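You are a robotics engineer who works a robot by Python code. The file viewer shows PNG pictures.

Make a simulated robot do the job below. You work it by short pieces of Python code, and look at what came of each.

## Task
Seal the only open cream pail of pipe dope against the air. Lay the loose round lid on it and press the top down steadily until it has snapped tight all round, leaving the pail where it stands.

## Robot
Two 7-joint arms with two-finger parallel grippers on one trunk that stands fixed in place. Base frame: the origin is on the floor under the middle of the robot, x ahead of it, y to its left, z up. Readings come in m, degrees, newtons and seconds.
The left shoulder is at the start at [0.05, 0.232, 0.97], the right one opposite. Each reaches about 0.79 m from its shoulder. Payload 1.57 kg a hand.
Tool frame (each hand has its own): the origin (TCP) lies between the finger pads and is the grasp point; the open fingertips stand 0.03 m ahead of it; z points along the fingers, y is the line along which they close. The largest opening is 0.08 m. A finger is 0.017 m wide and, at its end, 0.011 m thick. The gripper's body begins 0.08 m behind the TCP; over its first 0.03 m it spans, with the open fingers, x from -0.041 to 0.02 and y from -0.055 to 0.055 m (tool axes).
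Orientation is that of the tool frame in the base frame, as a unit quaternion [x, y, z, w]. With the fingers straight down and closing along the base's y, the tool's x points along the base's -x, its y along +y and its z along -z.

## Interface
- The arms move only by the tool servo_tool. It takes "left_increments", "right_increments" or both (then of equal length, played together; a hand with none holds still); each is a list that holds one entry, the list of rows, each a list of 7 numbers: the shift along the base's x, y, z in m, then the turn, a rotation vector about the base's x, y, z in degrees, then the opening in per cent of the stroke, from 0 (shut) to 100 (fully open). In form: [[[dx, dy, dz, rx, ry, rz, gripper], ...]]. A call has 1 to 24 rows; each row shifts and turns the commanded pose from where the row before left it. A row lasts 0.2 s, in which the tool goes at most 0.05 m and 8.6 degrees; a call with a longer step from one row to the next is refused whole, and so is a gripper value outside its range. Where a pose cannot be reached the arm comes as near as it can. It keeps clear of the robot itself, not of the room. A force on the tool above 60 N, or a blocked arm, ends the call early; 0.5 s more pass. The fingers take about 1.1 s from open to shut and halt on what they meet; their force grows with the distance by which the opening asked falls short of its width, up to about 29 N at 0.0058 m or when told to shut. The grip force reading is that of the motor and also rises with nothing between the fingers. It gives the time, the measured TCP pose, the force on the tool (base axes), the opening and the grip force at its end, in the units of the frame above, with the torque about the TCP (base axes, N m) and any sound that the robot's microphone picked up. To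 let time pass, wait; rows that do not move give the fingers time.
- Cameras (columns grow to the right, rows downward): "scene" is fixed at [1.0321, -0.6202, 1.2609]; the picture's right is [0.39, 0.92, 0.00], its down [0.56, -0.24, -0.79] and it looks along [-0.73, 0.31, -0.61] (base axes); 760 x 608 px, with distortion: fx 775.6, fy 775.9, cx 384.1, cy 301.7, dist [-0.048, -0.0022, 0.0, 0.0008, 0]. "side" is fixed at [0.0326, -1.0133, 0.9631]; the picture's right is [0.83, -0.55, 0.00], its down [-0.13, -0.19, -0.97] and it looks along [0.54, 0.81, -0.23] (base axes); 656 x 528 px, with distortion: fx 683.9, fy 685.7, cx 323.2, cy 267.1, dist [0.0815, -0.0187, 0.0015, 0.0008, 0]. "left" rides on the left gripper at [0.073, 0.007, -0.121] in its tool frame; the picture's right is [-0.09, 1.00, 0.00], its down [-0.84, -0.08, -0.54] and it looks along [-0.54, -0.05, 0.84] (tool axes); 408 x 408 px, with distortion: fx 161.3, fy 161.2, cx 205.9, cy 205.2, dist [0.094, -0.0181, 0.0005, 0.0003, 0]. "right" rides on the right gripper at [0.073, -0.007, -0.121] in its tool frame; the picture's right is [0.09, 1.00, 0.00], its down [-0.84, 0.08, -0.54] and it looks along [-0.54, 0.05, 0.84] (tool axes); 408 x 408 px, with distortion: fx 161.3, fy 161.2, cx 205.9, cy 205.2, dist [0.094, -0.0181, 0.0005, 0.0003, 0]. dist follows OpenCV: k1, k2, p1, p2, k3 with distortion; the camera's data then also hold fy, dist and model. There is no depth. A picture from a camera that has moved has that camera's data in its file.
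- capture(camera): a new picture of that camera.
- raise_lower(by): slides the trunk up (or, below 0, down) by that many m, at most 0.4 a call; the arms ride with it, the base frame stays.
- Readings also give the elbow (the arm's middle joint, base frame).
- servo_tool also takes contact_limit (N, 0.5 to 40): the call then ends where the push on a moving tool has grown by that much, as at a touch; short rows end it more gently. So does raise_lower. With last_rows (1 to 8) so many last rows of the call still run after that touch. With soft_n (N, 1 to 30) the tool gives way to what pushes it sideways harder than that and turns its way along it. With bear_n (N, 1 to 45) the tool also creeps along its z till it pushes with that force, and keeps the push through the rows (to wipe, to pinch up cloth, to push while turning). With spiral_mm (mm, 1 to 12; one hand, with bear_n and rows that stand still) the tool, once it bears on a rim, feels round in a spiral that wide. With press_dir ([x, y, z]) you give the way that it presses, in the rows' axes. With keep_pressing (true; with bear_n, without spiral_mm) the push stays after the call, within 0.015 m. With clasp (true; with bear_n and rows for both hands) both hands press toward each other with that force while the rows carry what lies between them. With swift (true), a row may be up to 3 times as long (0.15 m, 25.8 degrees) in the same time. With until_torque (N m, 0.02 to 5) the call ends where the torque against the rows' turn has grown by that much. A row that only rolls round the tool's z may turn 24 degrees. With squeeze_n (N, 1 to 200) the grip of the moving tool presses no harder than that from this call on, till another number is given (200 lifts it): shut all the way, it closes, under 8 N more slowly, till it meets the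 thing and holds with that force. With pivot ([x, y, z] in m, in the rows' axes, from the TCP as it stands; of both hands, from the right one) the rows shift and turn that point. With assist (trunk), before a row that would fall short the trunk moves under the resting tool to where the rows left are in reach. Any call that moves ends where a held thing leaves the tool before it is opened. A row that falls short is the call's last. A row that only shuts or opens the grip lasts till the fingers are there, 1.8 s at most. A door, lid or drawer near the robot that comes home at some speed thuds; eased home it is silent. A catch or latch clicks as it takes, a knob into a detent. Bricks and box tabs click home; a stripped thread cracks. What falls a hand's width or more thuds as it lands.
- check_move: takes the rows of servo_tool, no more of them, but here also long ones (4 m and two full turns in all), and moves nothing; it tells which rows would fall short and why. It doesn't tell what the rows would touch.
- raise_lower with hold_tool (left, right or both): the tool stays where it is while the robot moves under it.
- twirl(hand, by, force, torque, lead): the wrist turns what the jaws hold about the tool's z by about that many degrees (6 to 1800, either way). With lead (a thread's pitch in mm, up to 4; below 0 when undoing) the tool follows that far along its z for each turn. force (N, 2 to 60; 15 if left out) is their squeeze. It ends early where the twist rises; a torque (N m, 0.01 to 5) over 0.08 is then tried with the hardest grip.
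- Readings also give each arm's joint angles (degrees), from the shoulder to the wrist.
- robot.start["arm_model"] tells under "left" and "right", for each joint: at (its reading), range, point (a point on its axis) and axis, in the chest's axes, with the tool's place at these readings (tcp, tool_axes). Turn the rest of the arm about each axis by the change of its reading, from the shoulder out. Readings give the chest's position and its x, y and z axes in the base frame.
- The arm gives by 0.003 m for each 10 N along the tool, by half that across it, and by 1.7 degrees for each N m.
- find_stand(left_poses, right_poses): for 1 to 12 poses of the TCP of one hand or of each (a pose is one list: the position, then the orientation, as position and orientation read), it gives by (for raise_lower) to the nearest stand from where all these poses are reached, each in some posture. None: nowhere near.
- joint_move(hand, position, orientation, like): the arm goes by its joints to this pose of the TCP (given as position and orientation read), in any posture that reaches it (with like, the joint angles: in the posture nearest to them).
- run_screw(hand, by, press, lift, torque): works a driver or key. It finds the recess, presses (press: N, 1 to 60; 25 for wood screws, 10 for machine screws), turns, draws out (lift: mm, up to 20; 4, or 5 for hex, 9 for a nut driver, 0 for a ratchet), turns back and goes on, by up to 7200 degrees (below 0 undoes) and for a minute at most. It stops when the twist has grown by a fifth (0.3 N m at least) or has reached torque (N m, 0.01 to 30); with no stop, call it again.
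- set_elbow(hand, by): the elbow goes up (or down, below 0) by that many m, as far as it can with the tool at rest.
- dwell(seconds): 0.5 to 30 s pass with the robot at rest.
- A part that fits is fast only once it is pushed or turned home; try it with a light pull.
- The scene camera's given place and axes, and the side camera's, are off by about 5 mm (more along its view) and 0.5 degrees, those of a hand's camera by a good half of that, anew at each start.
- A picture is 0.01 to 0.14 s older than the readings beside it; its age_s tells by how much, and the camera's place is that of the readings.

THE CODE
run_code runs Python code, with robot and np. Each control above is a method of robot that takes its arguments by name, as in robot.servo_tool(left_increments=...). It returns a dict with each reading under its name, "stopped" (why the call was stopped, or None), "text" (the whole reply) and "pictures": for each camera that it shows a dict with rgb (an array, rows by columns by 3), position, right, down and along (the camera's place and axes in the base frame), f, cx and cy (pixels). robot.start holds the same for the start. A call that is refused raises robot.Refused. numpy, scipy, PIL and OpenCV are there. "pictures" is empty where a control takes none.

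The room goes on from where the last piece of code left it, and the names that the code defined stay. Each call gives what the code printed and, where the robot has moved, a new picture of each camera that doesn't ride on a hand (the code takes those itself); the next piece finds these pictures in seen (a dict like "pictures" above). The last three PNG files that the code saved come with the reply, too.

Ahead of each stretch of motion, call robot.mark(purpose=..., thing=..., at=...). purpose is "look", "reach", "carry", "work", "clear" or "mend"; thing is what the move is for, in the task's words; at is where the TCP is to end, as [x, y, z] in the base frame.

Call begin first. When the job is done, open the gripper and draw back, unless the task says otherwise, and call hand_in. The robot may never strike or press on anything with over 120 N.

Request:
begin()

```text
The code runs in /workdir/runs/start0.
t: 0.0
left_position: [0.408, -0.0375, 0.924]
left_orientation: [0.0, 1.0, 0.0, 0.001]
left_wrist_force: [0.4, -0.7, 0.0]
left_wrist_torque: [0.01, 0.02, 0.02]
left_opening: 0.0799
left_grasp_force: 0.1
left_joint angles: [103.0, 1.9, -74.3, 77.1, -80.4, 108.3, -101.4]
left_elbow: [0.3358, 0.2248, 1.0425]
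right_position: [0.2832, -0.2979, 0.8958]
right_orientation: [0.001, 1.0, -0.001, 0.0]
right_wrist_force: [0.4, 0.7, -0.7]
right_wrist_torque: [0.01, 0.03, 0.0]
right_opening: 0.08
right_grasp_force: 0.0
right_joint angles: [87.7, 74.9, -54.2, 130.9, -66.9, 115.2, -119.0]
right_elbow: [0.1436, -0.5136, 0.9761]
trunk travel left (down, up): [-0.139, 0.304]
chest position: [-0.0009, -0.0005, 0.9703]
chest axes: [[1.0, 0.0004, 0.0], [-0.0004, 1.0, 0.0], [0.0, 0.0, 1.0]]
at 0 s; pictures: scene, side
```

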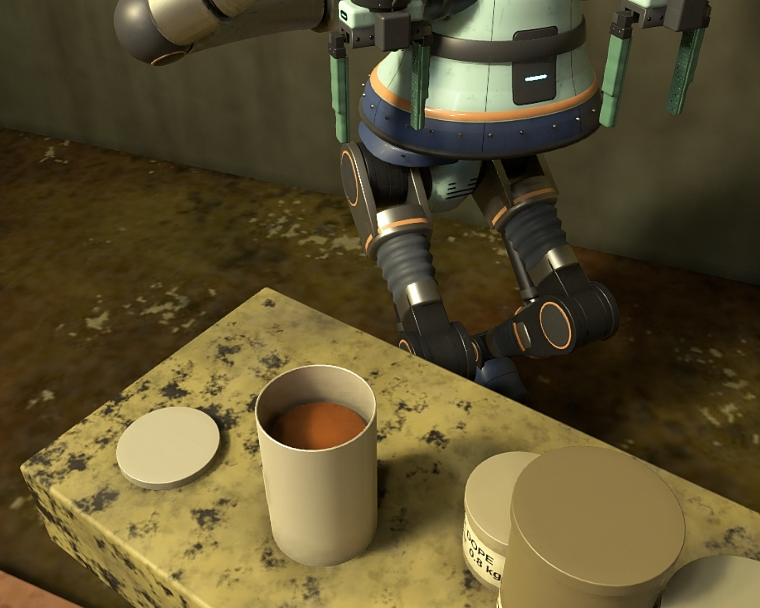

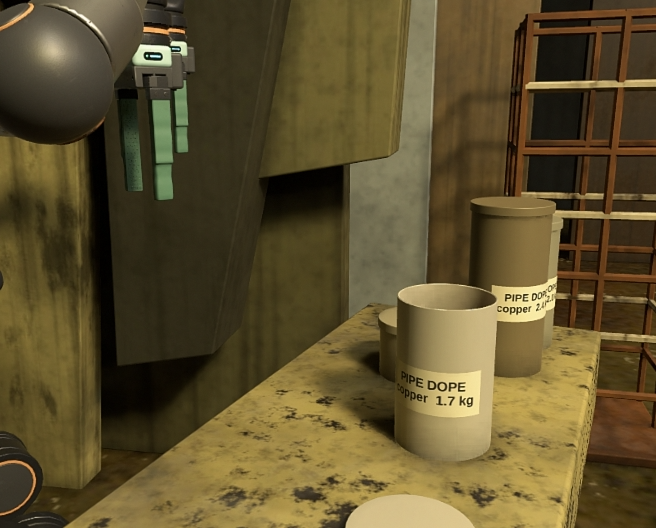

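```python
from PIL import Image
import cv2, json
print(robot.start.keys())
print({k:v for k,v in robot.start.items() if k not in('pictures',)})
P0=robot.start['pictures']
for k,p in P0.items():
    print(k,{a:b for a,b in p.items() if a!='rgb'})
    Image.fromarray(p['rgb']).resize((p['rgb'].shape[1]*2,p['rgb'].shape[0]*2),Image.LANCZOS).save(f'{k}0.png')
r=robot.capture(camera='right')
print(r.keys())
p=r['pictures']['right']; print({a:b for a,b in p.items() if a!='rgb'})
R0=p
Image.fromarray(p['rgb']).resize((1224,1224),Image.LANCZOS).save('right0.png')
```

```text
dict_keys(['stopped', 'text', 't', 'left_position', 'left_orientation', 'left_wrist_force', 'left_wrist_torque', 'left_opening', 'left_grasp_force', 'left_joint angles', 'left_elbow', 'right_position', 'right_orientation', 'right_wrist_force', 'right_wrist_torque', 'right_opening', 'right_grasp_force', 'right_joint angles', 'right_elbow', 'trunk travel left (down, up)', 'chest position', 'chest axes', 'pictures', 'arm_model'])
{'stopped': None, 'text': 't: 0.0\nleft_position: [0.408, -0.0375, 0.924]\nleft_orientation: [0.0, 1.0, 0.0, 0.001]\nleft_wrist_force: [0.4, -0.7, 0.0]\nleft_wrist_torque: [0.01, 0.02, 0.02]\nleft_opening: 0.0799\nleft_grasp_force: 0.1\nleft_joint angles: [103.0, 1.9, -74.3, 77.1, -80.4, 108.3, -101.4]\nleft_elbow: [0.3358, 0.2248, 1.0425]\nright_position: [0.2832, -0.2979, 0.8958]\nright_orientation: [0.001, 1.0, -0.001, 0.0]\nright_wrist_force: [0.4, 0.7, -0.7]\nright_wrist_torque: [0.01, 0.03, 0.0]\nright_opening: 0.08\nright_grasp_force: 0.0\nright_joint angles: [87.7, 74.9, -54.2, 130.9, -66.9, 115.2, -119.0]\nright_elbow: [0.1436, -0.5136, 0.9761]\ntrunk travel left (down, up): [-0.139, 0.304]\nchest position: [-0.0009, -0.0005, 0.9703]\nchest axes: [[1.0, 0.0004, 0.0], [-0.0004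, 1.0, 0.0], [0.0, 0.0, 1.0]]', 't': 0.0, 'left_position': [0.408, -0.0375, 0.924], 'left_orientation': [0.0, 1.0, 0.0, 0.001], 'left_wrist_force': [0.4, -0.7, 0.0], 'left_wrist_torque': [0.01, 0.02, 0.02], 'left_opening': 0.0799, 'left_grasp_force': 0.1, 'left_joint angles': [103.0, 1.9, -74.3, 77.1, -80.4, 108.3, -101.4], 'left_elbow': [0.3358, 0.2248, 1.0425], 'right_position': [0.2832, -0.2979, 0.8958], 'right_orientation': [0.001, 1.0, -0.001, 0.0], 'right_wrist_force': [0.4, 0.7, -0.7], 'right_wrist_torque': [0.01, 0.03, 0.0], 'right_opening': 0.08, 'right_grasp_force': 0.0, 'right_joint angles': [87.7, 74.9, -54.2, 130.9, -66.9, 115.2, -119.0], 'right_elbow': [0.1436, -0.5136, 0.9761], 'trunk travel left (down, up)': [-0.139, 0.304], 'chest position': [-0.0009, -0.0005, 0.9703], 'chest axes': [[1.0, 0.0004, 0.0], [-0.0004, 1.0, 0.0], [0.0, 0.0, 1.0]], 'arm_model': {'left': {'at': [102.97, 1.88, -74.35, 77.11, -80.4, 108.26, -101.42], 'range': [[-66.0, 170.0], [-23.0, 147.0], [-147.0, 147.0], [2.0, 144.0], [-164.0, 164.0], [-115.0, 115.0], [-172.0, 172.0]], 'point': [[0.05, 0.1677, 0.0], [0.05, 0.2321, 0.0], [0.136, 0.235, 0.0198], [0.3362, 0.2225, 0.0715], [0.3725, 0.1426, 0.1032], [0.409, -0.0378, 0.1639], [0.409, -0.0378, 0.1089]], 'axis': [[0.0, -1.0, 0.0], [-0.2244, 0.0, 0.9745], [-0.974, -0.0328, -0.2243], [0.2247, -0.2697, -0.9364], [-0.1883, 0.9308, -0.3133], [0.9801, 0.1983, 0.0001], [-0.0001, 0.0, 1.0]], 'slides': [False, False, False, False, False, False, False], 'tcp': [0.409, -0.0378, -0.0461], 'tool_axes': [[-1.0, -0.0004, -0.0001], [-0.0004, 1.0, 0.0], [0.0001, 0.0, -1.0]]}, 'right': {'at': [87.69, 74.94, -54.16, 130.91, -66.94, 115.16, -119.03], 'range': [[-66.0, 170.0], [-23.0, 147.0], [-147.0, 147.0], [2.0, 144.0], [-164.0, 164.0], [-115.0, 115.0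], [-172.0, 172.0]], 'point': [[0.05, -0.1677, 0.0], [0.05, -0.2321, 0.0], [0.0729, -0.3174, -0.0009], [0.1426, -0.5123, 0.008], [0.1971, -0.4519, 0.0538], [0.2822, -0.2985, 0.1362], [0.2822, -0.2985, 0.0812]], 'axis': [[0.0, -1.0, 0.0], [-0.0403, 0.0, -0.9992], [0.2597, -0.9656, -0.0105], [-0.5322, -0.1522, 0.8328], [0.439, 0.7915, 0.4252], [-0.8745, 0.485, 0.0], [0.0, 0.0, -1.0]], 'slides': [False, False, False, False, False, False, False], 'tcp': [0.2822, -0.2985, -0.0738], 'tool_axes': [[-1.0, -0.0004, 0.0], [-0.0004, 1.0, 0.0], [0.0, 0.0, -1.0]]}}}
scene {'position': array([ 1.0321, -0.6202,  1.2609]), 'right': array([0.3938, 0.9192, 0.    ]), 'down': array([ 0.5593, -0.2396, -0.7936]), 'along': array([-0.7295,  0.3125, -0.6084]), 'f': 775.6, 'cx': 384.1, 'cy': 301.7, 'fy': 775.9, 'dist': array([-0.048 , -0.0022,  0.    ,  0.0008,  0.    ]), 'model': 'radial', 'age_s': 0.111}
right {'position': array([ 0.2084, -0.3052,  1.0193]), 'right': array([-9.350e-02,  9.956e-01, -3.000e-04]), 'down': array([0.8368, 0.0788, 0.5418]), 'along': array([ 0.5394,  0.0504, -0.8405]), 'f': 161.3, 'cx': 205.9, 'cy': 205.2, 'fy': 161.2, 'dist': array([ 0.094 , -0.0181,  0.0005,  0.0003,  0.    ]), 'model': 'radial', 'age_s': 0.095}
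left {'position': array([ 0.335 , -0.0301,  1.0448]), 'right': array([9.240e-02, 9.957e-01, 2.000e-04]), 'down': array([ 0.8358, -0.0778,  0.5435]), 'along': array([ 0.5412, -0.0501, -0.8394]), 'f': 161.3, 'cx': 205.9, 'cy': 205.2, 'fy': 161.2, 'dist': array([ 0.094 , -0.0181,  0.0005,  0.0003,  0.    ]), 'model': 'radial', 'age_s': 0.102}
side {'position': array([ 0.0326, -1.0133,  0.9631]), 'right': array([ 0.833 , -0.5533,  0.    ]), 'down': array([-0.1287, -0.1938, -0.9726]), 'along': array([ 0.5381,  0.8102, -0.2326]), 'f': 683.9, 'cx': 323.2, 'cy': 267.1, 'fy': 685.7, 'dist': array([ 0.0815, -0.0187,  0.0015,  0.0008,  0.    ]), 'model': 'radial', 'age_s': 0.114}
dict_keys(['stopped', 'text', 'taken', 'pictures'])
{'position': array([ 0.2084, -0.3052,  1.0193]), 'right': array([-9.350e-02,  9.956e-01, -3.000e-04]), 'down': array([0.8368, 0.0788, 0.5418]), 'along': array([ 0.5394,  0.0504, -0.8405]), 'f': 161.3, 'cx': 205.9, 'cy': 205.2, 'fy': 161.2, 'dist': array([ 0.094 , -0.0181,  0.0005,  0.0003,  0.    ]), 'model': 'radial', 'age_s': 0.095}
at 0 s; pictures: left0.png, side0.png, right0.png
```

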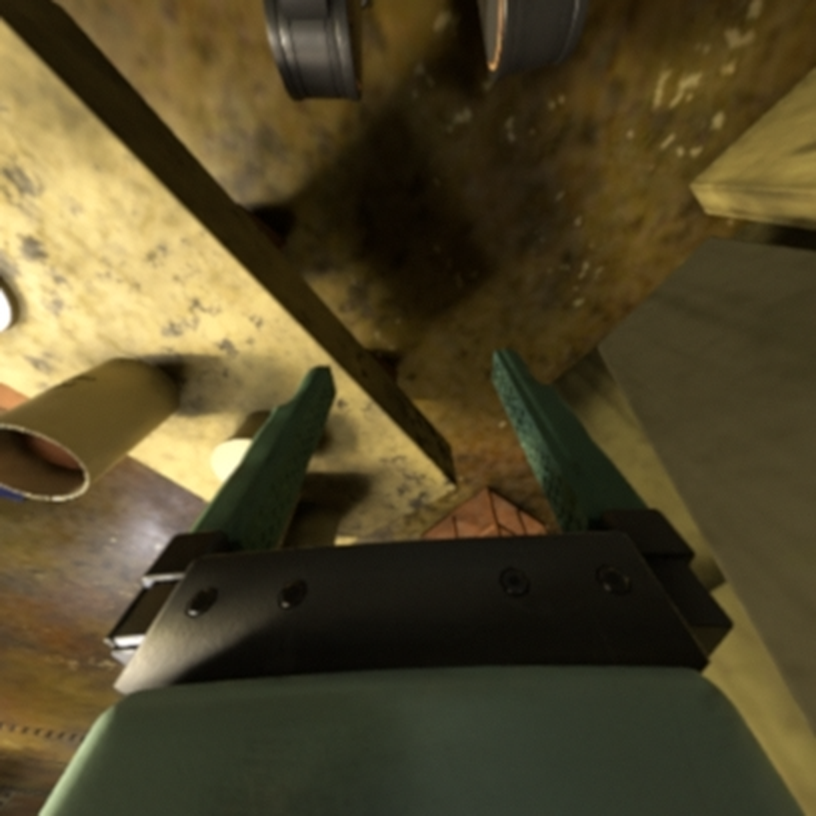

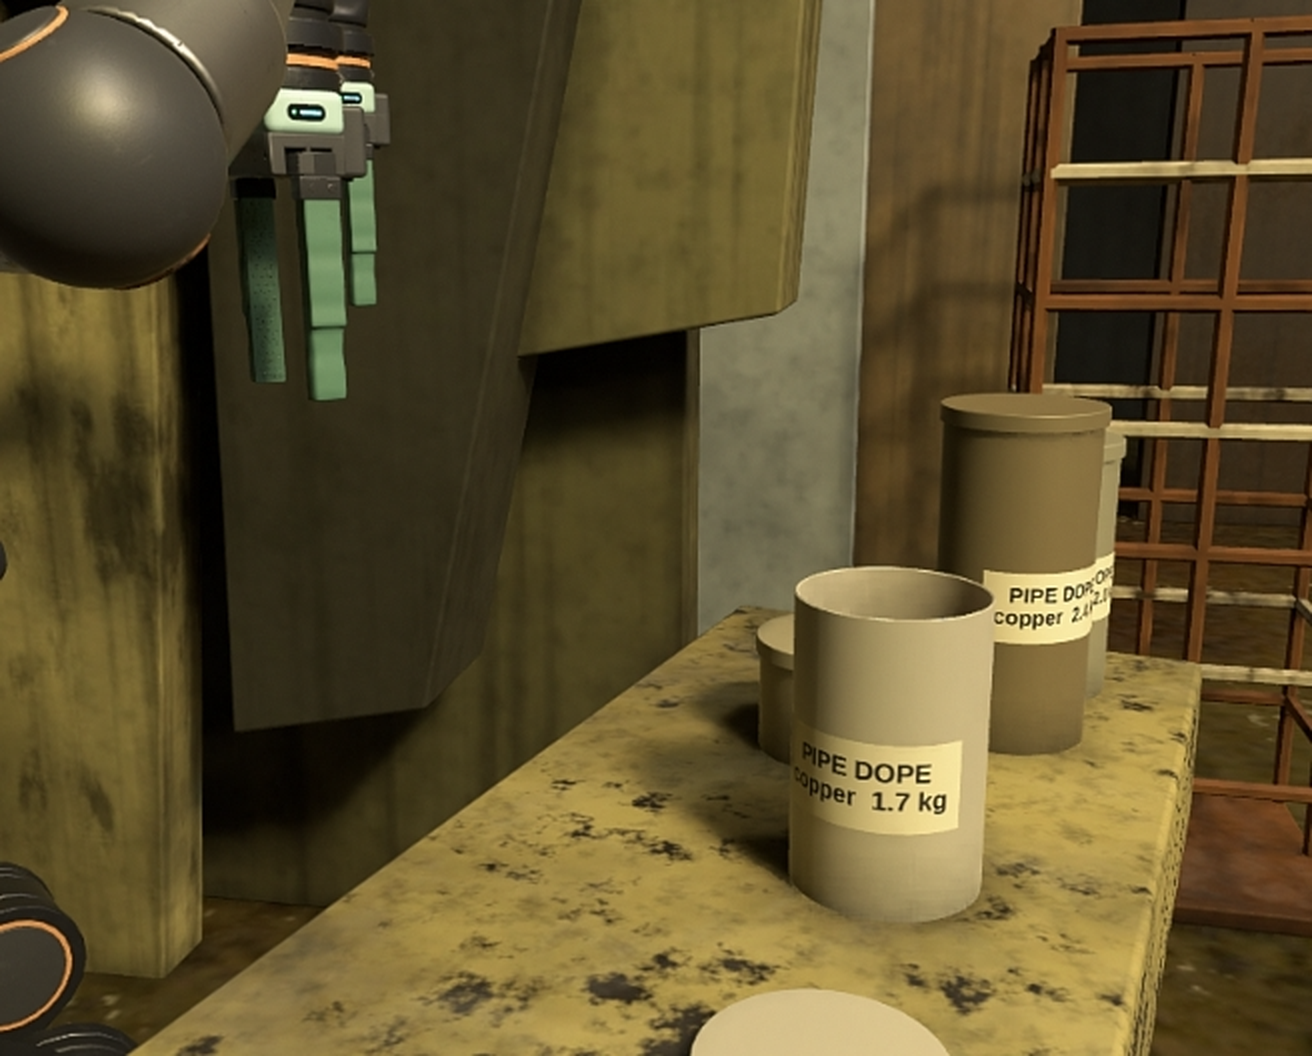

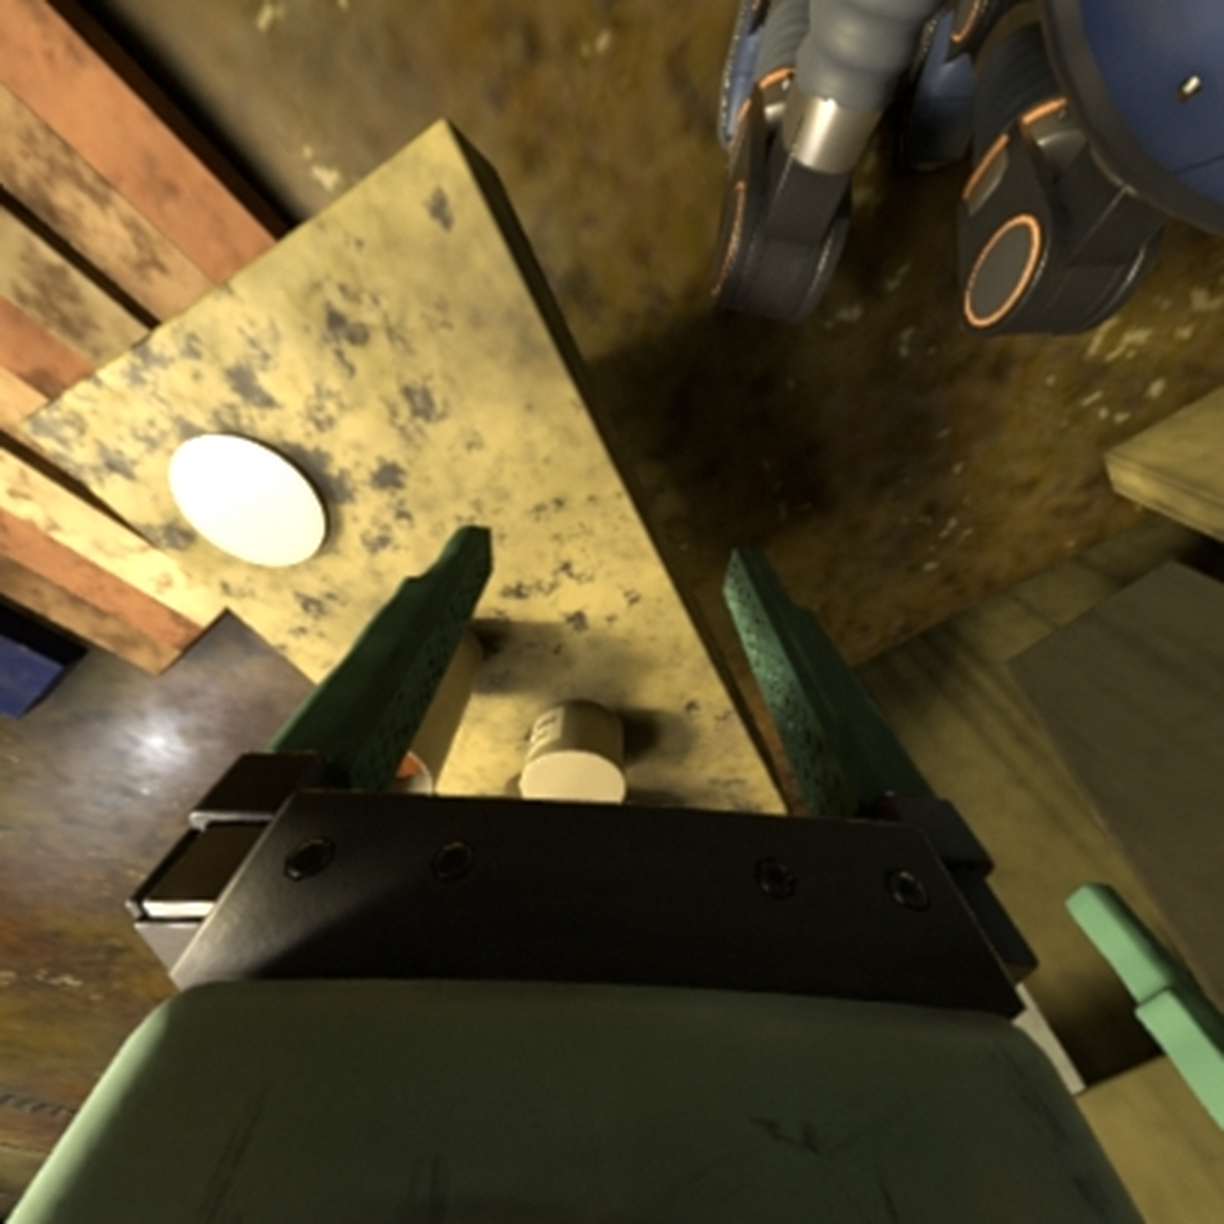

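```python
def crop(p,box,s,name):
    im=Image.fromarray(p['rgb']).crop(box)
    im=im.resize((im.width*s,im.height*s),Image.BICUBIC); im.save(name)
crop(P0['scene'],(100,390,240,510),8,'a.png')
crop(P0['scene'],(240,350,400,580),5,'b.png')
crop(P0['side'],(330,270,520,528),5,'c.png')
```

```text
at 0 s; pictures: a.png, b.png, c.png
```

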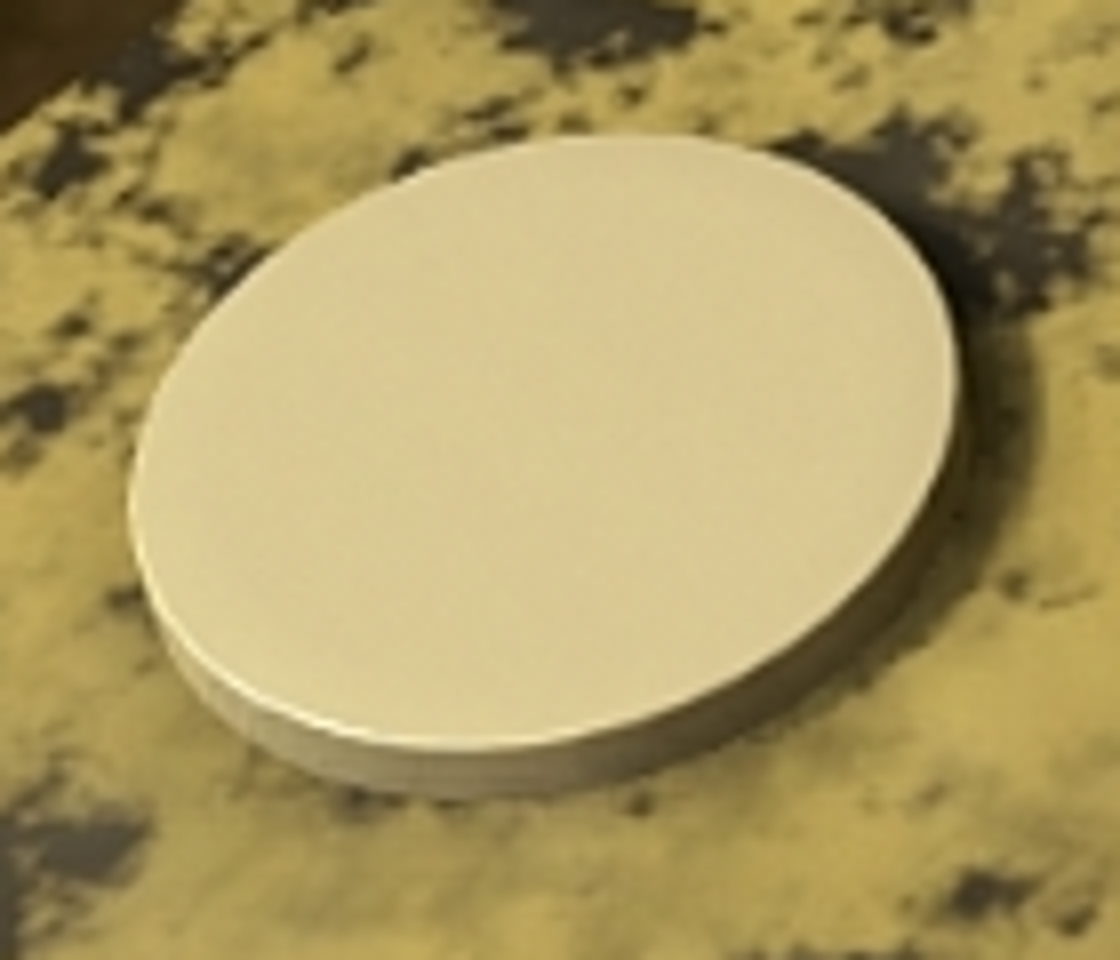

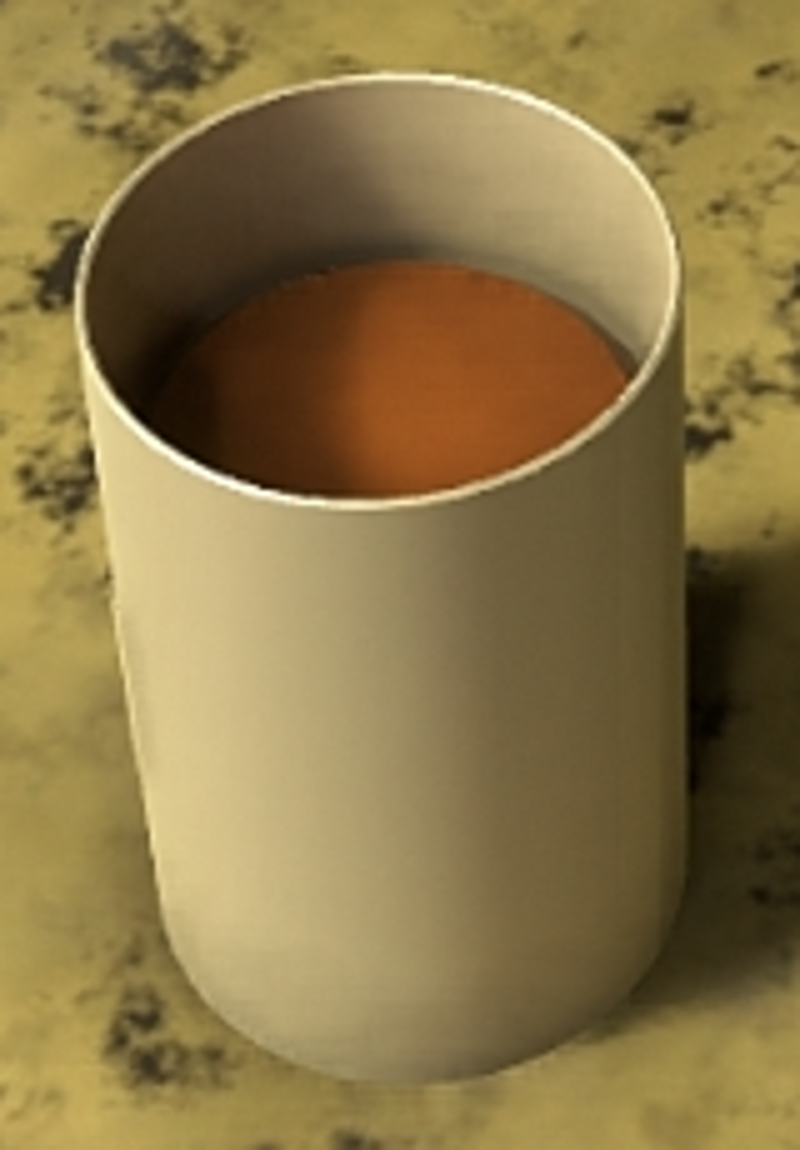

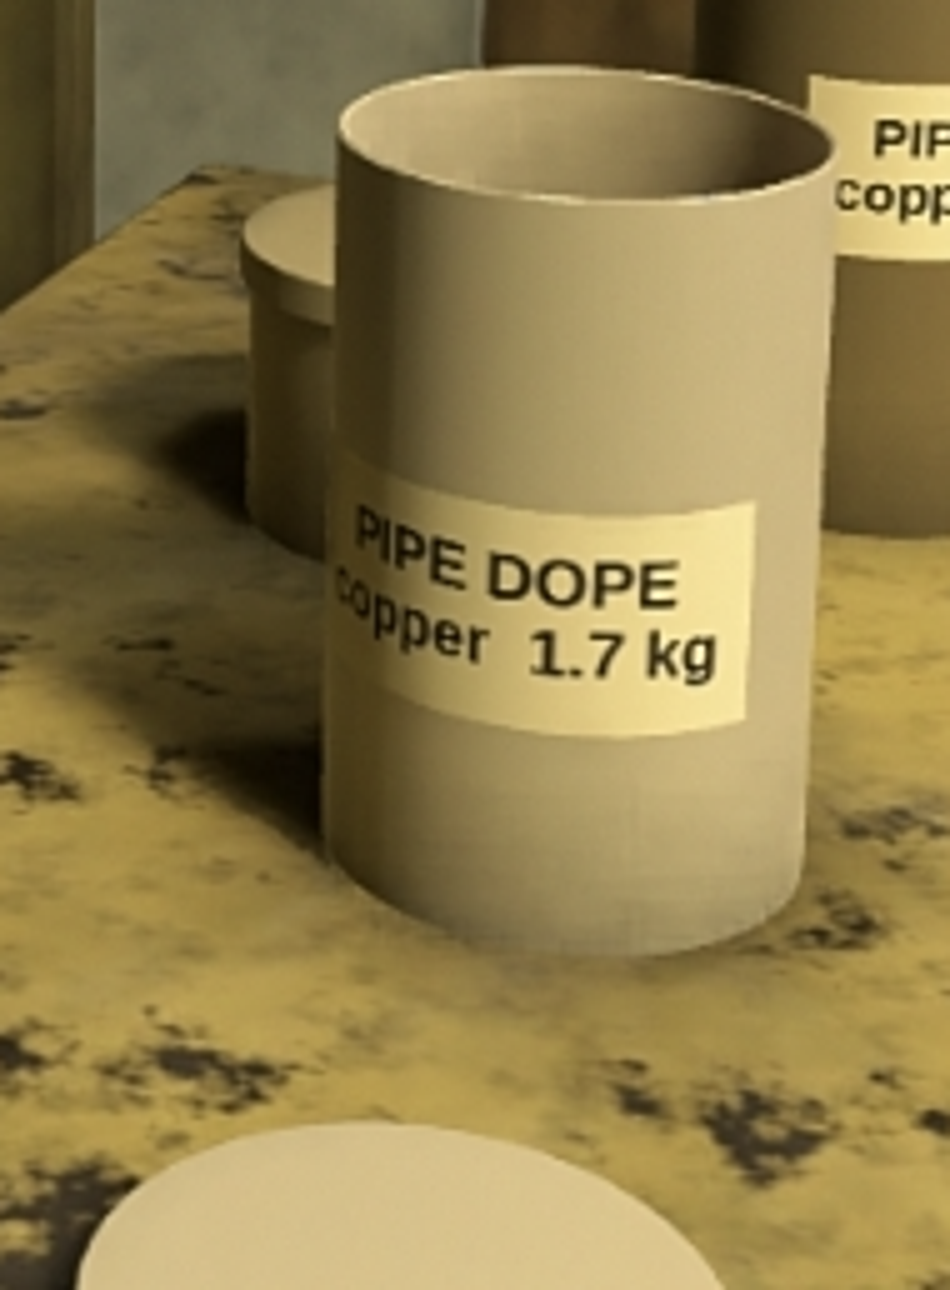

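```python
from scipy.optimize import least_squares
from scipy.spatial.transform import Rotation as Rot
def KD(p): return np.array([[p['f'],0,p['cx']],[0,p['fy'],p['cy']],[0,0,1.]]),np.array(p['dist'],float)
def Rm(p): 
    M=np.array([p['right'],p['down'],p['along']],float)
    u,s,vt=np.linalg.svd(M); return u@vt
def proj(p,X):
    X=np.atleast_2d(np.array(X,float)); K,D=KD(p)
    c=(X-p['position'])@Rm(p).T
    return cv2.projectPoints(c,np.zeros(3),np.zeros(3),K,D)[0].reshape(-1,2)
def ray(p,uv):
    uv=np.atleast_2d(np.array(uv,float)); K,D=KD(p)
    n=cv2.undistortPointsIter(uv.reshape(-1,1,2),K,D,None,None,(3,100,1e-10)).reshape(-1,2)
    d=np.c_[n,np.ones(len(n))]@Rm(p); return d/np.linalg.norm(d,axis=1)[:,None]
def onz(p,uv,z):
    d=ray(p,uv); t=(z-p['position'][2])/d[:,2]; return p['position']+d*t[:,None]
def tri(obs):
    A=np.zeros((3,3));b=np.zeros(3)
    for p,uv in obs:
        d=ray(p,uv)[0];M=np.eye(3)-np.outer(d,d);A+=M;b+=M@p['position']
    X=np.linalg.solve(A,b)
    return X,[np.round(proj(p,X)[0]-uv,1) for p,uv in obs]
def un(pts,box,s): return (np.array(pts,float)+.5)/s-.5+np.array(box[:2])
S,D_=P0['scene'],P0['side']
lidS=un([(128,510),(145,420),(200,325),(280,245),(400,182),(500,150),(620,134),(770,152),(870,205),(930,275),(960,370),(940,470),(880,560),(780,645),(660,712),(560,742),(460,751),(340,735),(240,692),(170,625)],(100,390),8)
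rimS=un([(76,305),(90,235),(150,155),(250,98),(400,72),(520,92),(620,155),(670,220),(683,280),(660,355),(590,430),(480,490),(370,509),(260,494),(160,445),(95,370)],(240,350),5)
rimD=un([(338,128),(380,90),(470,70),(560,65),(680,73),(780,102),(836,148),(800,180),(720,198),(620,204),(500,195),(400,172)],(330,270),5)
lidD=un([(78,1285),(110,1220),(180,1165),(270,1133),(370,1122),(480,1135),(580,1170),(660,1220),(722,1285)],(330,270),5)
botS=un([(165,930),(200,995),(270,1050),(350,1080),(420,1086),(500,1074),(590,1030),(660,955)],(240,350),5)
botD=un([(330,865),(400,915),(500,946),(600,957),(700,948),(770,918),(800,885)],(330,270),5)
lidR=un([(168,472),(185,443),(220,433),(265,445),(305,480),(326,520),(315,552),(280,566),(235,556),(195,527),(175,498)],(0,0),3)
def fitc(obs,x0):
    def f(x):
        r=[]
        for p,uv in obs:
            th=np.linspace(0,2*np.pi,1440)
            c=proj(p,np.c_[x[0]+x[3]*np.cos(th),x[1]+x[3]*np.sin(th),np.full(len(th),x[2])])
            for u in uv:
                i=np.argmin(((c-u)**2).sum(1)); i=min(i,len(c)-2); t=c[i+1]-c[i]; t/=np.linalg.norm(t)
                r.append(t[0]*(u-c[i])[1]-t[1]*(u-c[i])[0])
        return np.array(r)
    s=least_squares(f,x0,x_scale=0.01,diff_step=1e-5); return s.x,np.sqrt((s.fun**2).mean())
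print(tri([(S,rimS.mean(0)),(D_,rimD.mean(0))]))
print('rim',fitc([(S,rimS),(D_,rimD)],[.55,-.45,.75,.05]))
print('bot',fitc([(S,botS),(D_,botD)],[.55,-.45,.6,.05]))
print('lid',fitc([(S,lidS),(D_,lidD)],[.4,-.58,.6,.05]))
print('lid',fitc([(S,lidS),(R0,lidR)],[.4,-.58,.6,.05]))
print('lid',fitc([(S,lidS),(D_,lidD),(R0,lidR)],[.4,-.58,.6,.05]))
print(tri([(S,(266,288)),(R0,un([(444,119)],(0,0),3)[0])]))
print(tri([(S,(20,467)),(R0,un([(22,424)],(0,0),3)[0])]))
```

```text
(array([ 0.54962674, -0.48168175,  0.75602126]), [array([-0.5,  1. ]), array([-0.7, -0.6])])
rim (array([ 0.54617544, -0.48029797,  0.75747165,  0.05482716]), np.float64(0.9252111434301624))
bot (array([ 0.54758319, -0.48098867,  0.58859153,  0.05484659]), np.float64(0.5807180991025241))
lid (array([ 0.38798899, -0.61179205,  0.60197244,  0.05716311]), np.float64(1.1511070349294248))
lid (array([ 0.38909318, -0.60985492,  0.60343519,  0.05761212]), np.float64(1.2819673187552272))
lid (array([ 0.38852952, -0.61101334,  0.60173505,  0.05703572]), np.float64(1.5383272287992356))
(array([ 0.13531812, -0.42003029,  0.59278752]), [array([1.5, 0.4]), array([-1.3, -1. ])])
(array([ 0.34893603, -0.76942955,  0.58706494]), [array([3.7, 2. ]), array([-3.3, -0.8])])
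at 0 s; pictures: none, as the robot has not moved
```

```python
def ortho(p,z,x0=0.05,x1=0.85,y0=-0.85,y1=-0.15,res=0.001):
    xs=np.arange(x0,x1,res); ys=np.arange(y1,y0,-res)
    X,Y=np.meshgrid(xs,ys); W=np.c_[X.ravel(),Y.ravel(),np.full(X.size,z)]
    c=(W-p['position'])@Rm(p).T; n=c[:,:2]/c[:,2:]; r2=(n**2).sum(1); k1,k2,p1,p2,k3=p['dist']
    f=1+k1*r2+k2*r2*r2
    u=n[:,0]*f+2*p1*n[:,0]*n[:,1]+p2*(r2+2*n[:,0]**2); v=n[:,1]*f+p1*(r2+2*n[:,1]**2)+2*p2*n[:,0]*n[:,1]
    u=u*p['f']+p['cx']; v=v*p['fy']+p['cy']; bad=(c[:,2]<0.02)|(r2>3.5); u[bad]=-9; v[bad]=-9
    return cv2.remap(p['rgb'],u.reshape(X.shape).astype('f4'),v.reshape(X.shape).astype('f4'),cv2.INTER_CUBIC)
L0=P0['left']
o=[ortho(p,0.589) for p in (S,D_,R0,L0)]
Image.fromarray(np.vstack([np.hstack(o[:2]),np.hstack(o[2:])])).save('a.png')
crop(S,(0,270,300,608),4,'b.png')
im=Image.new('RGB',(1500,700))
im.paste(Image.fromarray(S['rgb']).crop((320,70,440,160)).resize((720,540),Image.BICUBIC),(0,0))
im.paste(Image.fromarray(D_['rgb']).crop((100,120,220,210)).resize((720,540),Image.BICUBIC),(750,0)); im.save('c.png')
```

```text
at 0 s; pictures: a.png, b.png, c.png
```

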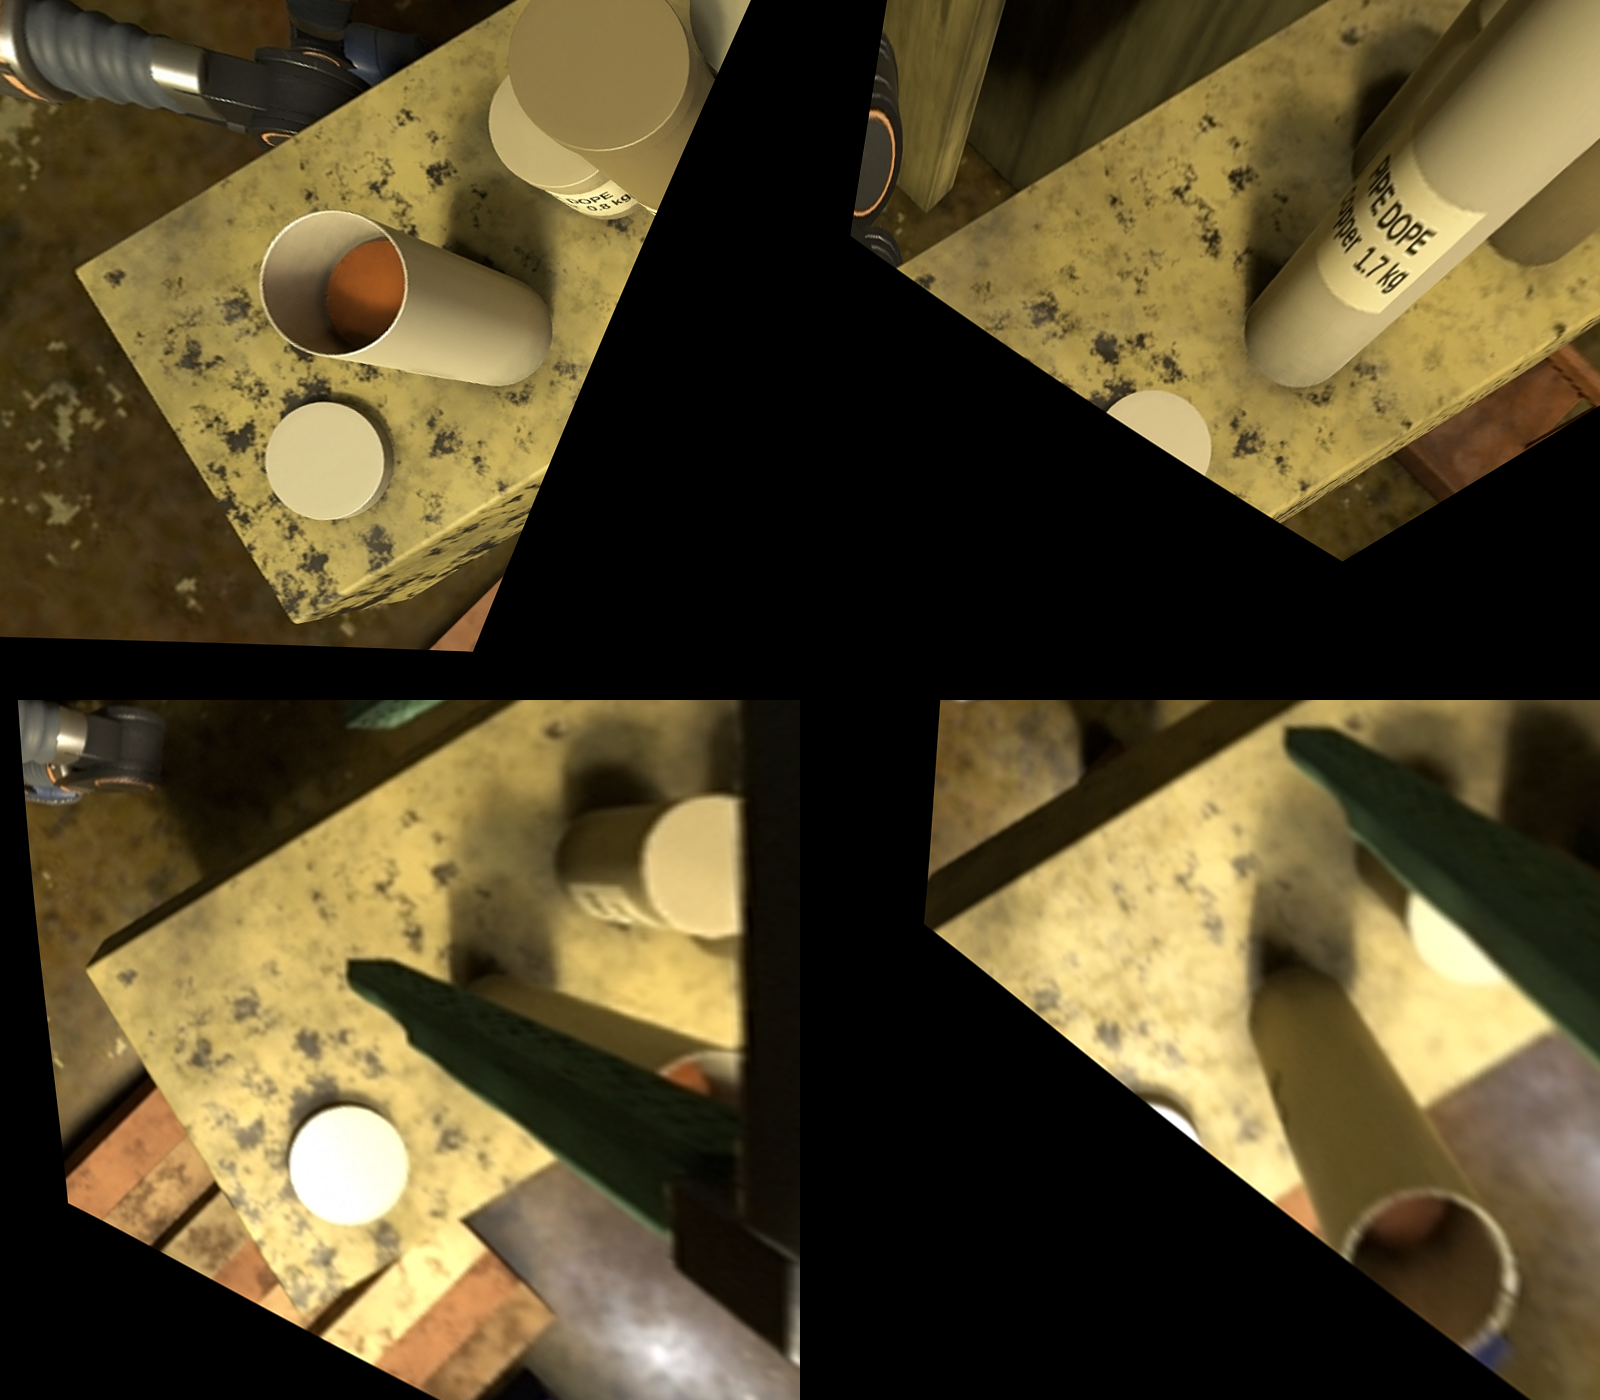

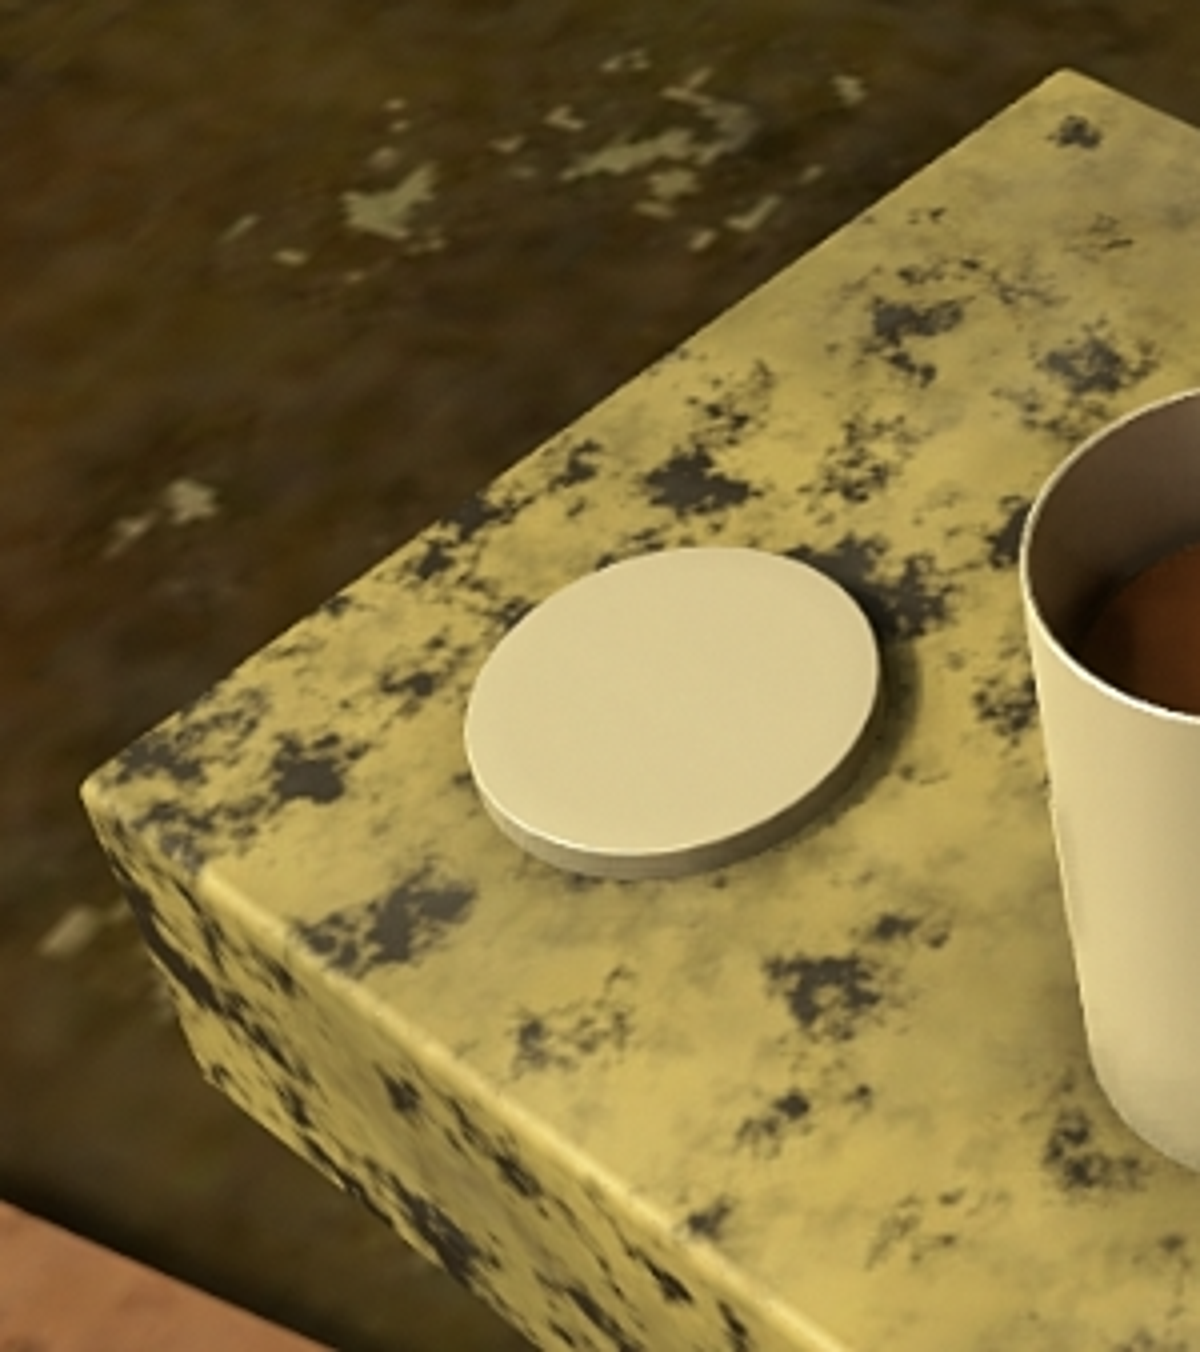

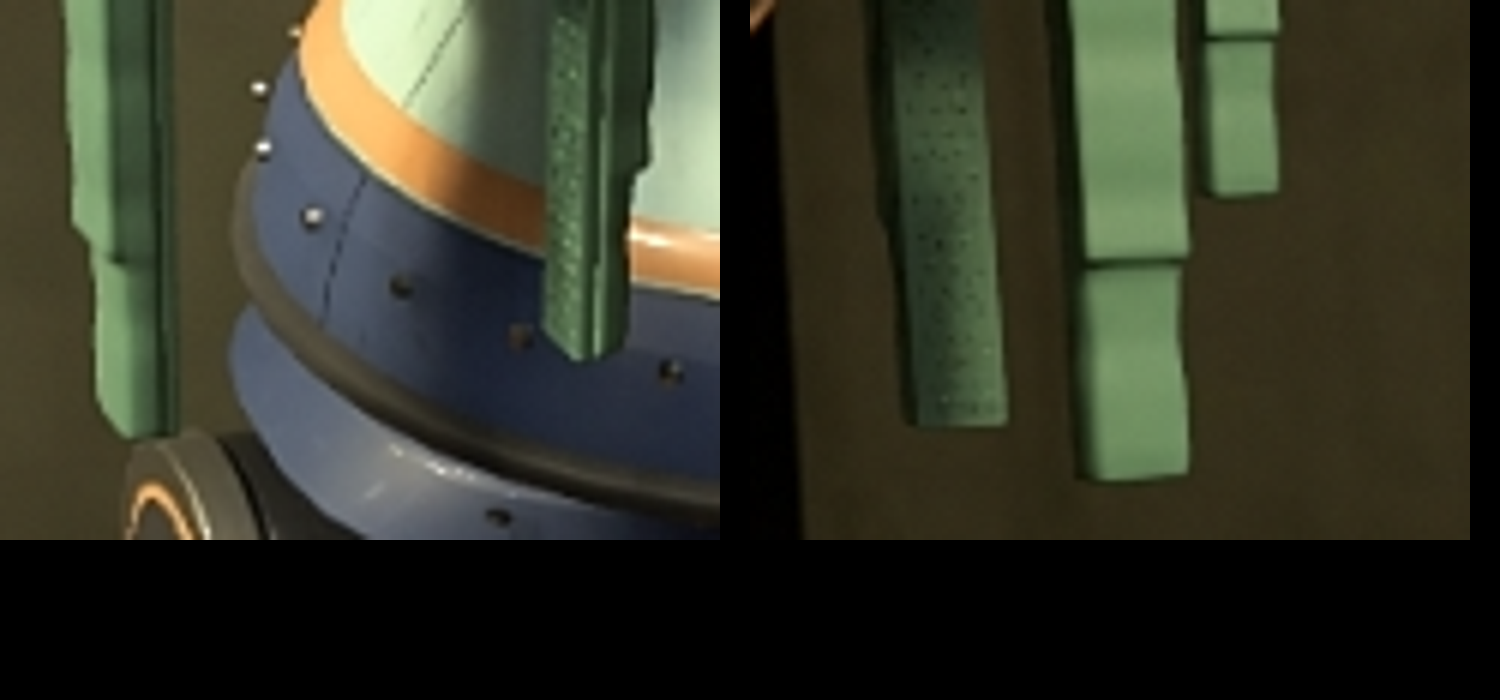

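```python
from scipy.ndimage import gaussian_filter, map_coordinates
def avg(cam,n=6):
    ps=[robot.capture(camera=cam)['pictures'][cam] for _ in range(n)]
    p=dict(ps[-1]); p['rgb']=np.mean([q['rgb'].astype(float) for q in ps],0).round().astype('u1'); return p
def fingers(pos,quat,op,L=0.035):
    R=Rot.from_quat(quat).as_matrix(); segs=[]
    for s in(1,-1):
        c=[np.array([x,s*y,0.03]) for x,y in[(-.0085,op/2),(.0085,op/2),(.0085,op/2+.011),(-.0085,op/2+.011)]]
        segs.append(np.array(c+[c[0]])@R.T+pos)
        for q in c: segs.append(np.array([q,q-[0,0,L]])@R.T+pos)
    return segs
def circ(c,r,n=[0,0,1],N=181):
    n=np.array(n,float);n/=np.linalg.norm(n);a=np.cross([0,1,0],n);a/=np.linalg.norm(a);b=np.cross(n,a)
    th=np.linspace(0,2*np.pi,N); return np.array(c)+r*(np.outer(np.cos(th),a)+np.outer(np.sin(th),b))
def over(p,box,s,lines,name=None,col=(255,0,0)):
    im=Image.fromarray(p['rgb']).crop(box); im=np.array(im.resize((im.width*s,im.height*s),Image.BICUBIC))
    for l in lines:
        uv=(proj(p,l)-box[:2]+.5)*s-.5
        cv2.polylines(im,[np.round(uv*16).astype(np.int32)],False,col,1,cv2.LINE_AA,4)
    if name: Image.fromarray(im).save(name)
    return im
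st=robot.start
fr=fingers(st['right_position'],st['right_orientation'],0.08); fl=fingers(st['left_position'],st['left_orientation'],0.08)
a=over(S,(320,70,440,160),6,fr);b=over(S,(590,50,710,140),6,fl);c=over(D_,(100,120,220,210),6,fr+fl);d=over(R0,(140,150,260,240),6,fr)
Image.fromarray(np.vstack([np.hstack([a,b]),np.hstack([c,d])])).save('a.png')
# texture matches
def hp(o,s1=1.5,s2=10):
    g=np.log(o.astype(float).mean(2)+10); return (gaussian_filter(g,s1)-gaussian_filter(g,s2)).astype('f4')
def matches(pa,pb,z=0.589,s1=1.5,w=22,thr=0.8,step=25,sr=18):
    A=hp(ortho(pa,z),s1);B=hp(ortho(pb,z),s1);out=[]
    for i in range(w+sr,700-w-sr,step):
        for j in range(w+sr,800-w-sr,step):
            X=np.array([0.05+j*.001,-0.15-i*.001,z]); uu=(X[:2]-[.135,-.42])@[.852,.523]; vv=(X[:2]-[.135,-.42])@[.523,-.852]
            if uu<.04 or vv<.04 or vv>.37: continue
            T=A[i-w:i+w+1,j-w:j+w+1]
            if T.std()<0.02: continue
            r=cv2.matchTemplate(B[i-w-sr:i+w+sr+1,j-w-sr:j+w+sr+1],T,cv2.TM_CCOEFF_NORMED)
            m,n=np.unravel_index(r.argmax(),r.shape)
            if r.max()<thr or min(m,n)<1 or max(m,n)>2*sr-1: continue
            dm=.5*(r[m-1,n]-r[m+1,n])/(r[m-1,n]-2*r[m,n]+r[m+1,n]); dn=.5*(r[m,n-1]-r[m,n+1])/(r[m,n-1]-2*r[m,n]+r[m,n+1])
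            Y=X+[(n+dn-sr)*.001,-(m+dm-sr)*.001,0]
            ua,ub=proj(pa,X)[0],proj(pb,Y)[0]
            ok=all(8<u[0]<p['rgb'].shape[1]-8 and 8<u[1]<p['rgb'].shape[0]-8 for p,u in((pa,ua),(pb,ub)))
            if ok: out.append((ua,ub,X,Y-X,r.max()))
    return out
mSD=matches(S,D_);mSR=matches(S,R0,s1=2.5);mDR=matches(D_,R0,s1=2.5);mDL=matches(D_,L0,s1=3)
for m in(mSD,mSR,mDR,mDL):
    print(len(m),np.round(np.mean([q[3] for q in m],0)*1000,1),np.round(np.std([q[3] for q in m],0)*1000,1))
```

```text
45 [ 3.  -3.6  0. ] [2.  2.2 0. ]
57 [6.7 0.9 0. ] [2.6 1.8 0. ]
80 [2.9 4.6 0. ] [1.8 2.9 0. ]
54 [ 3.  11.5  0. ] [2.3 6.2 0. ]
at 0 s; pictures: a.png
```

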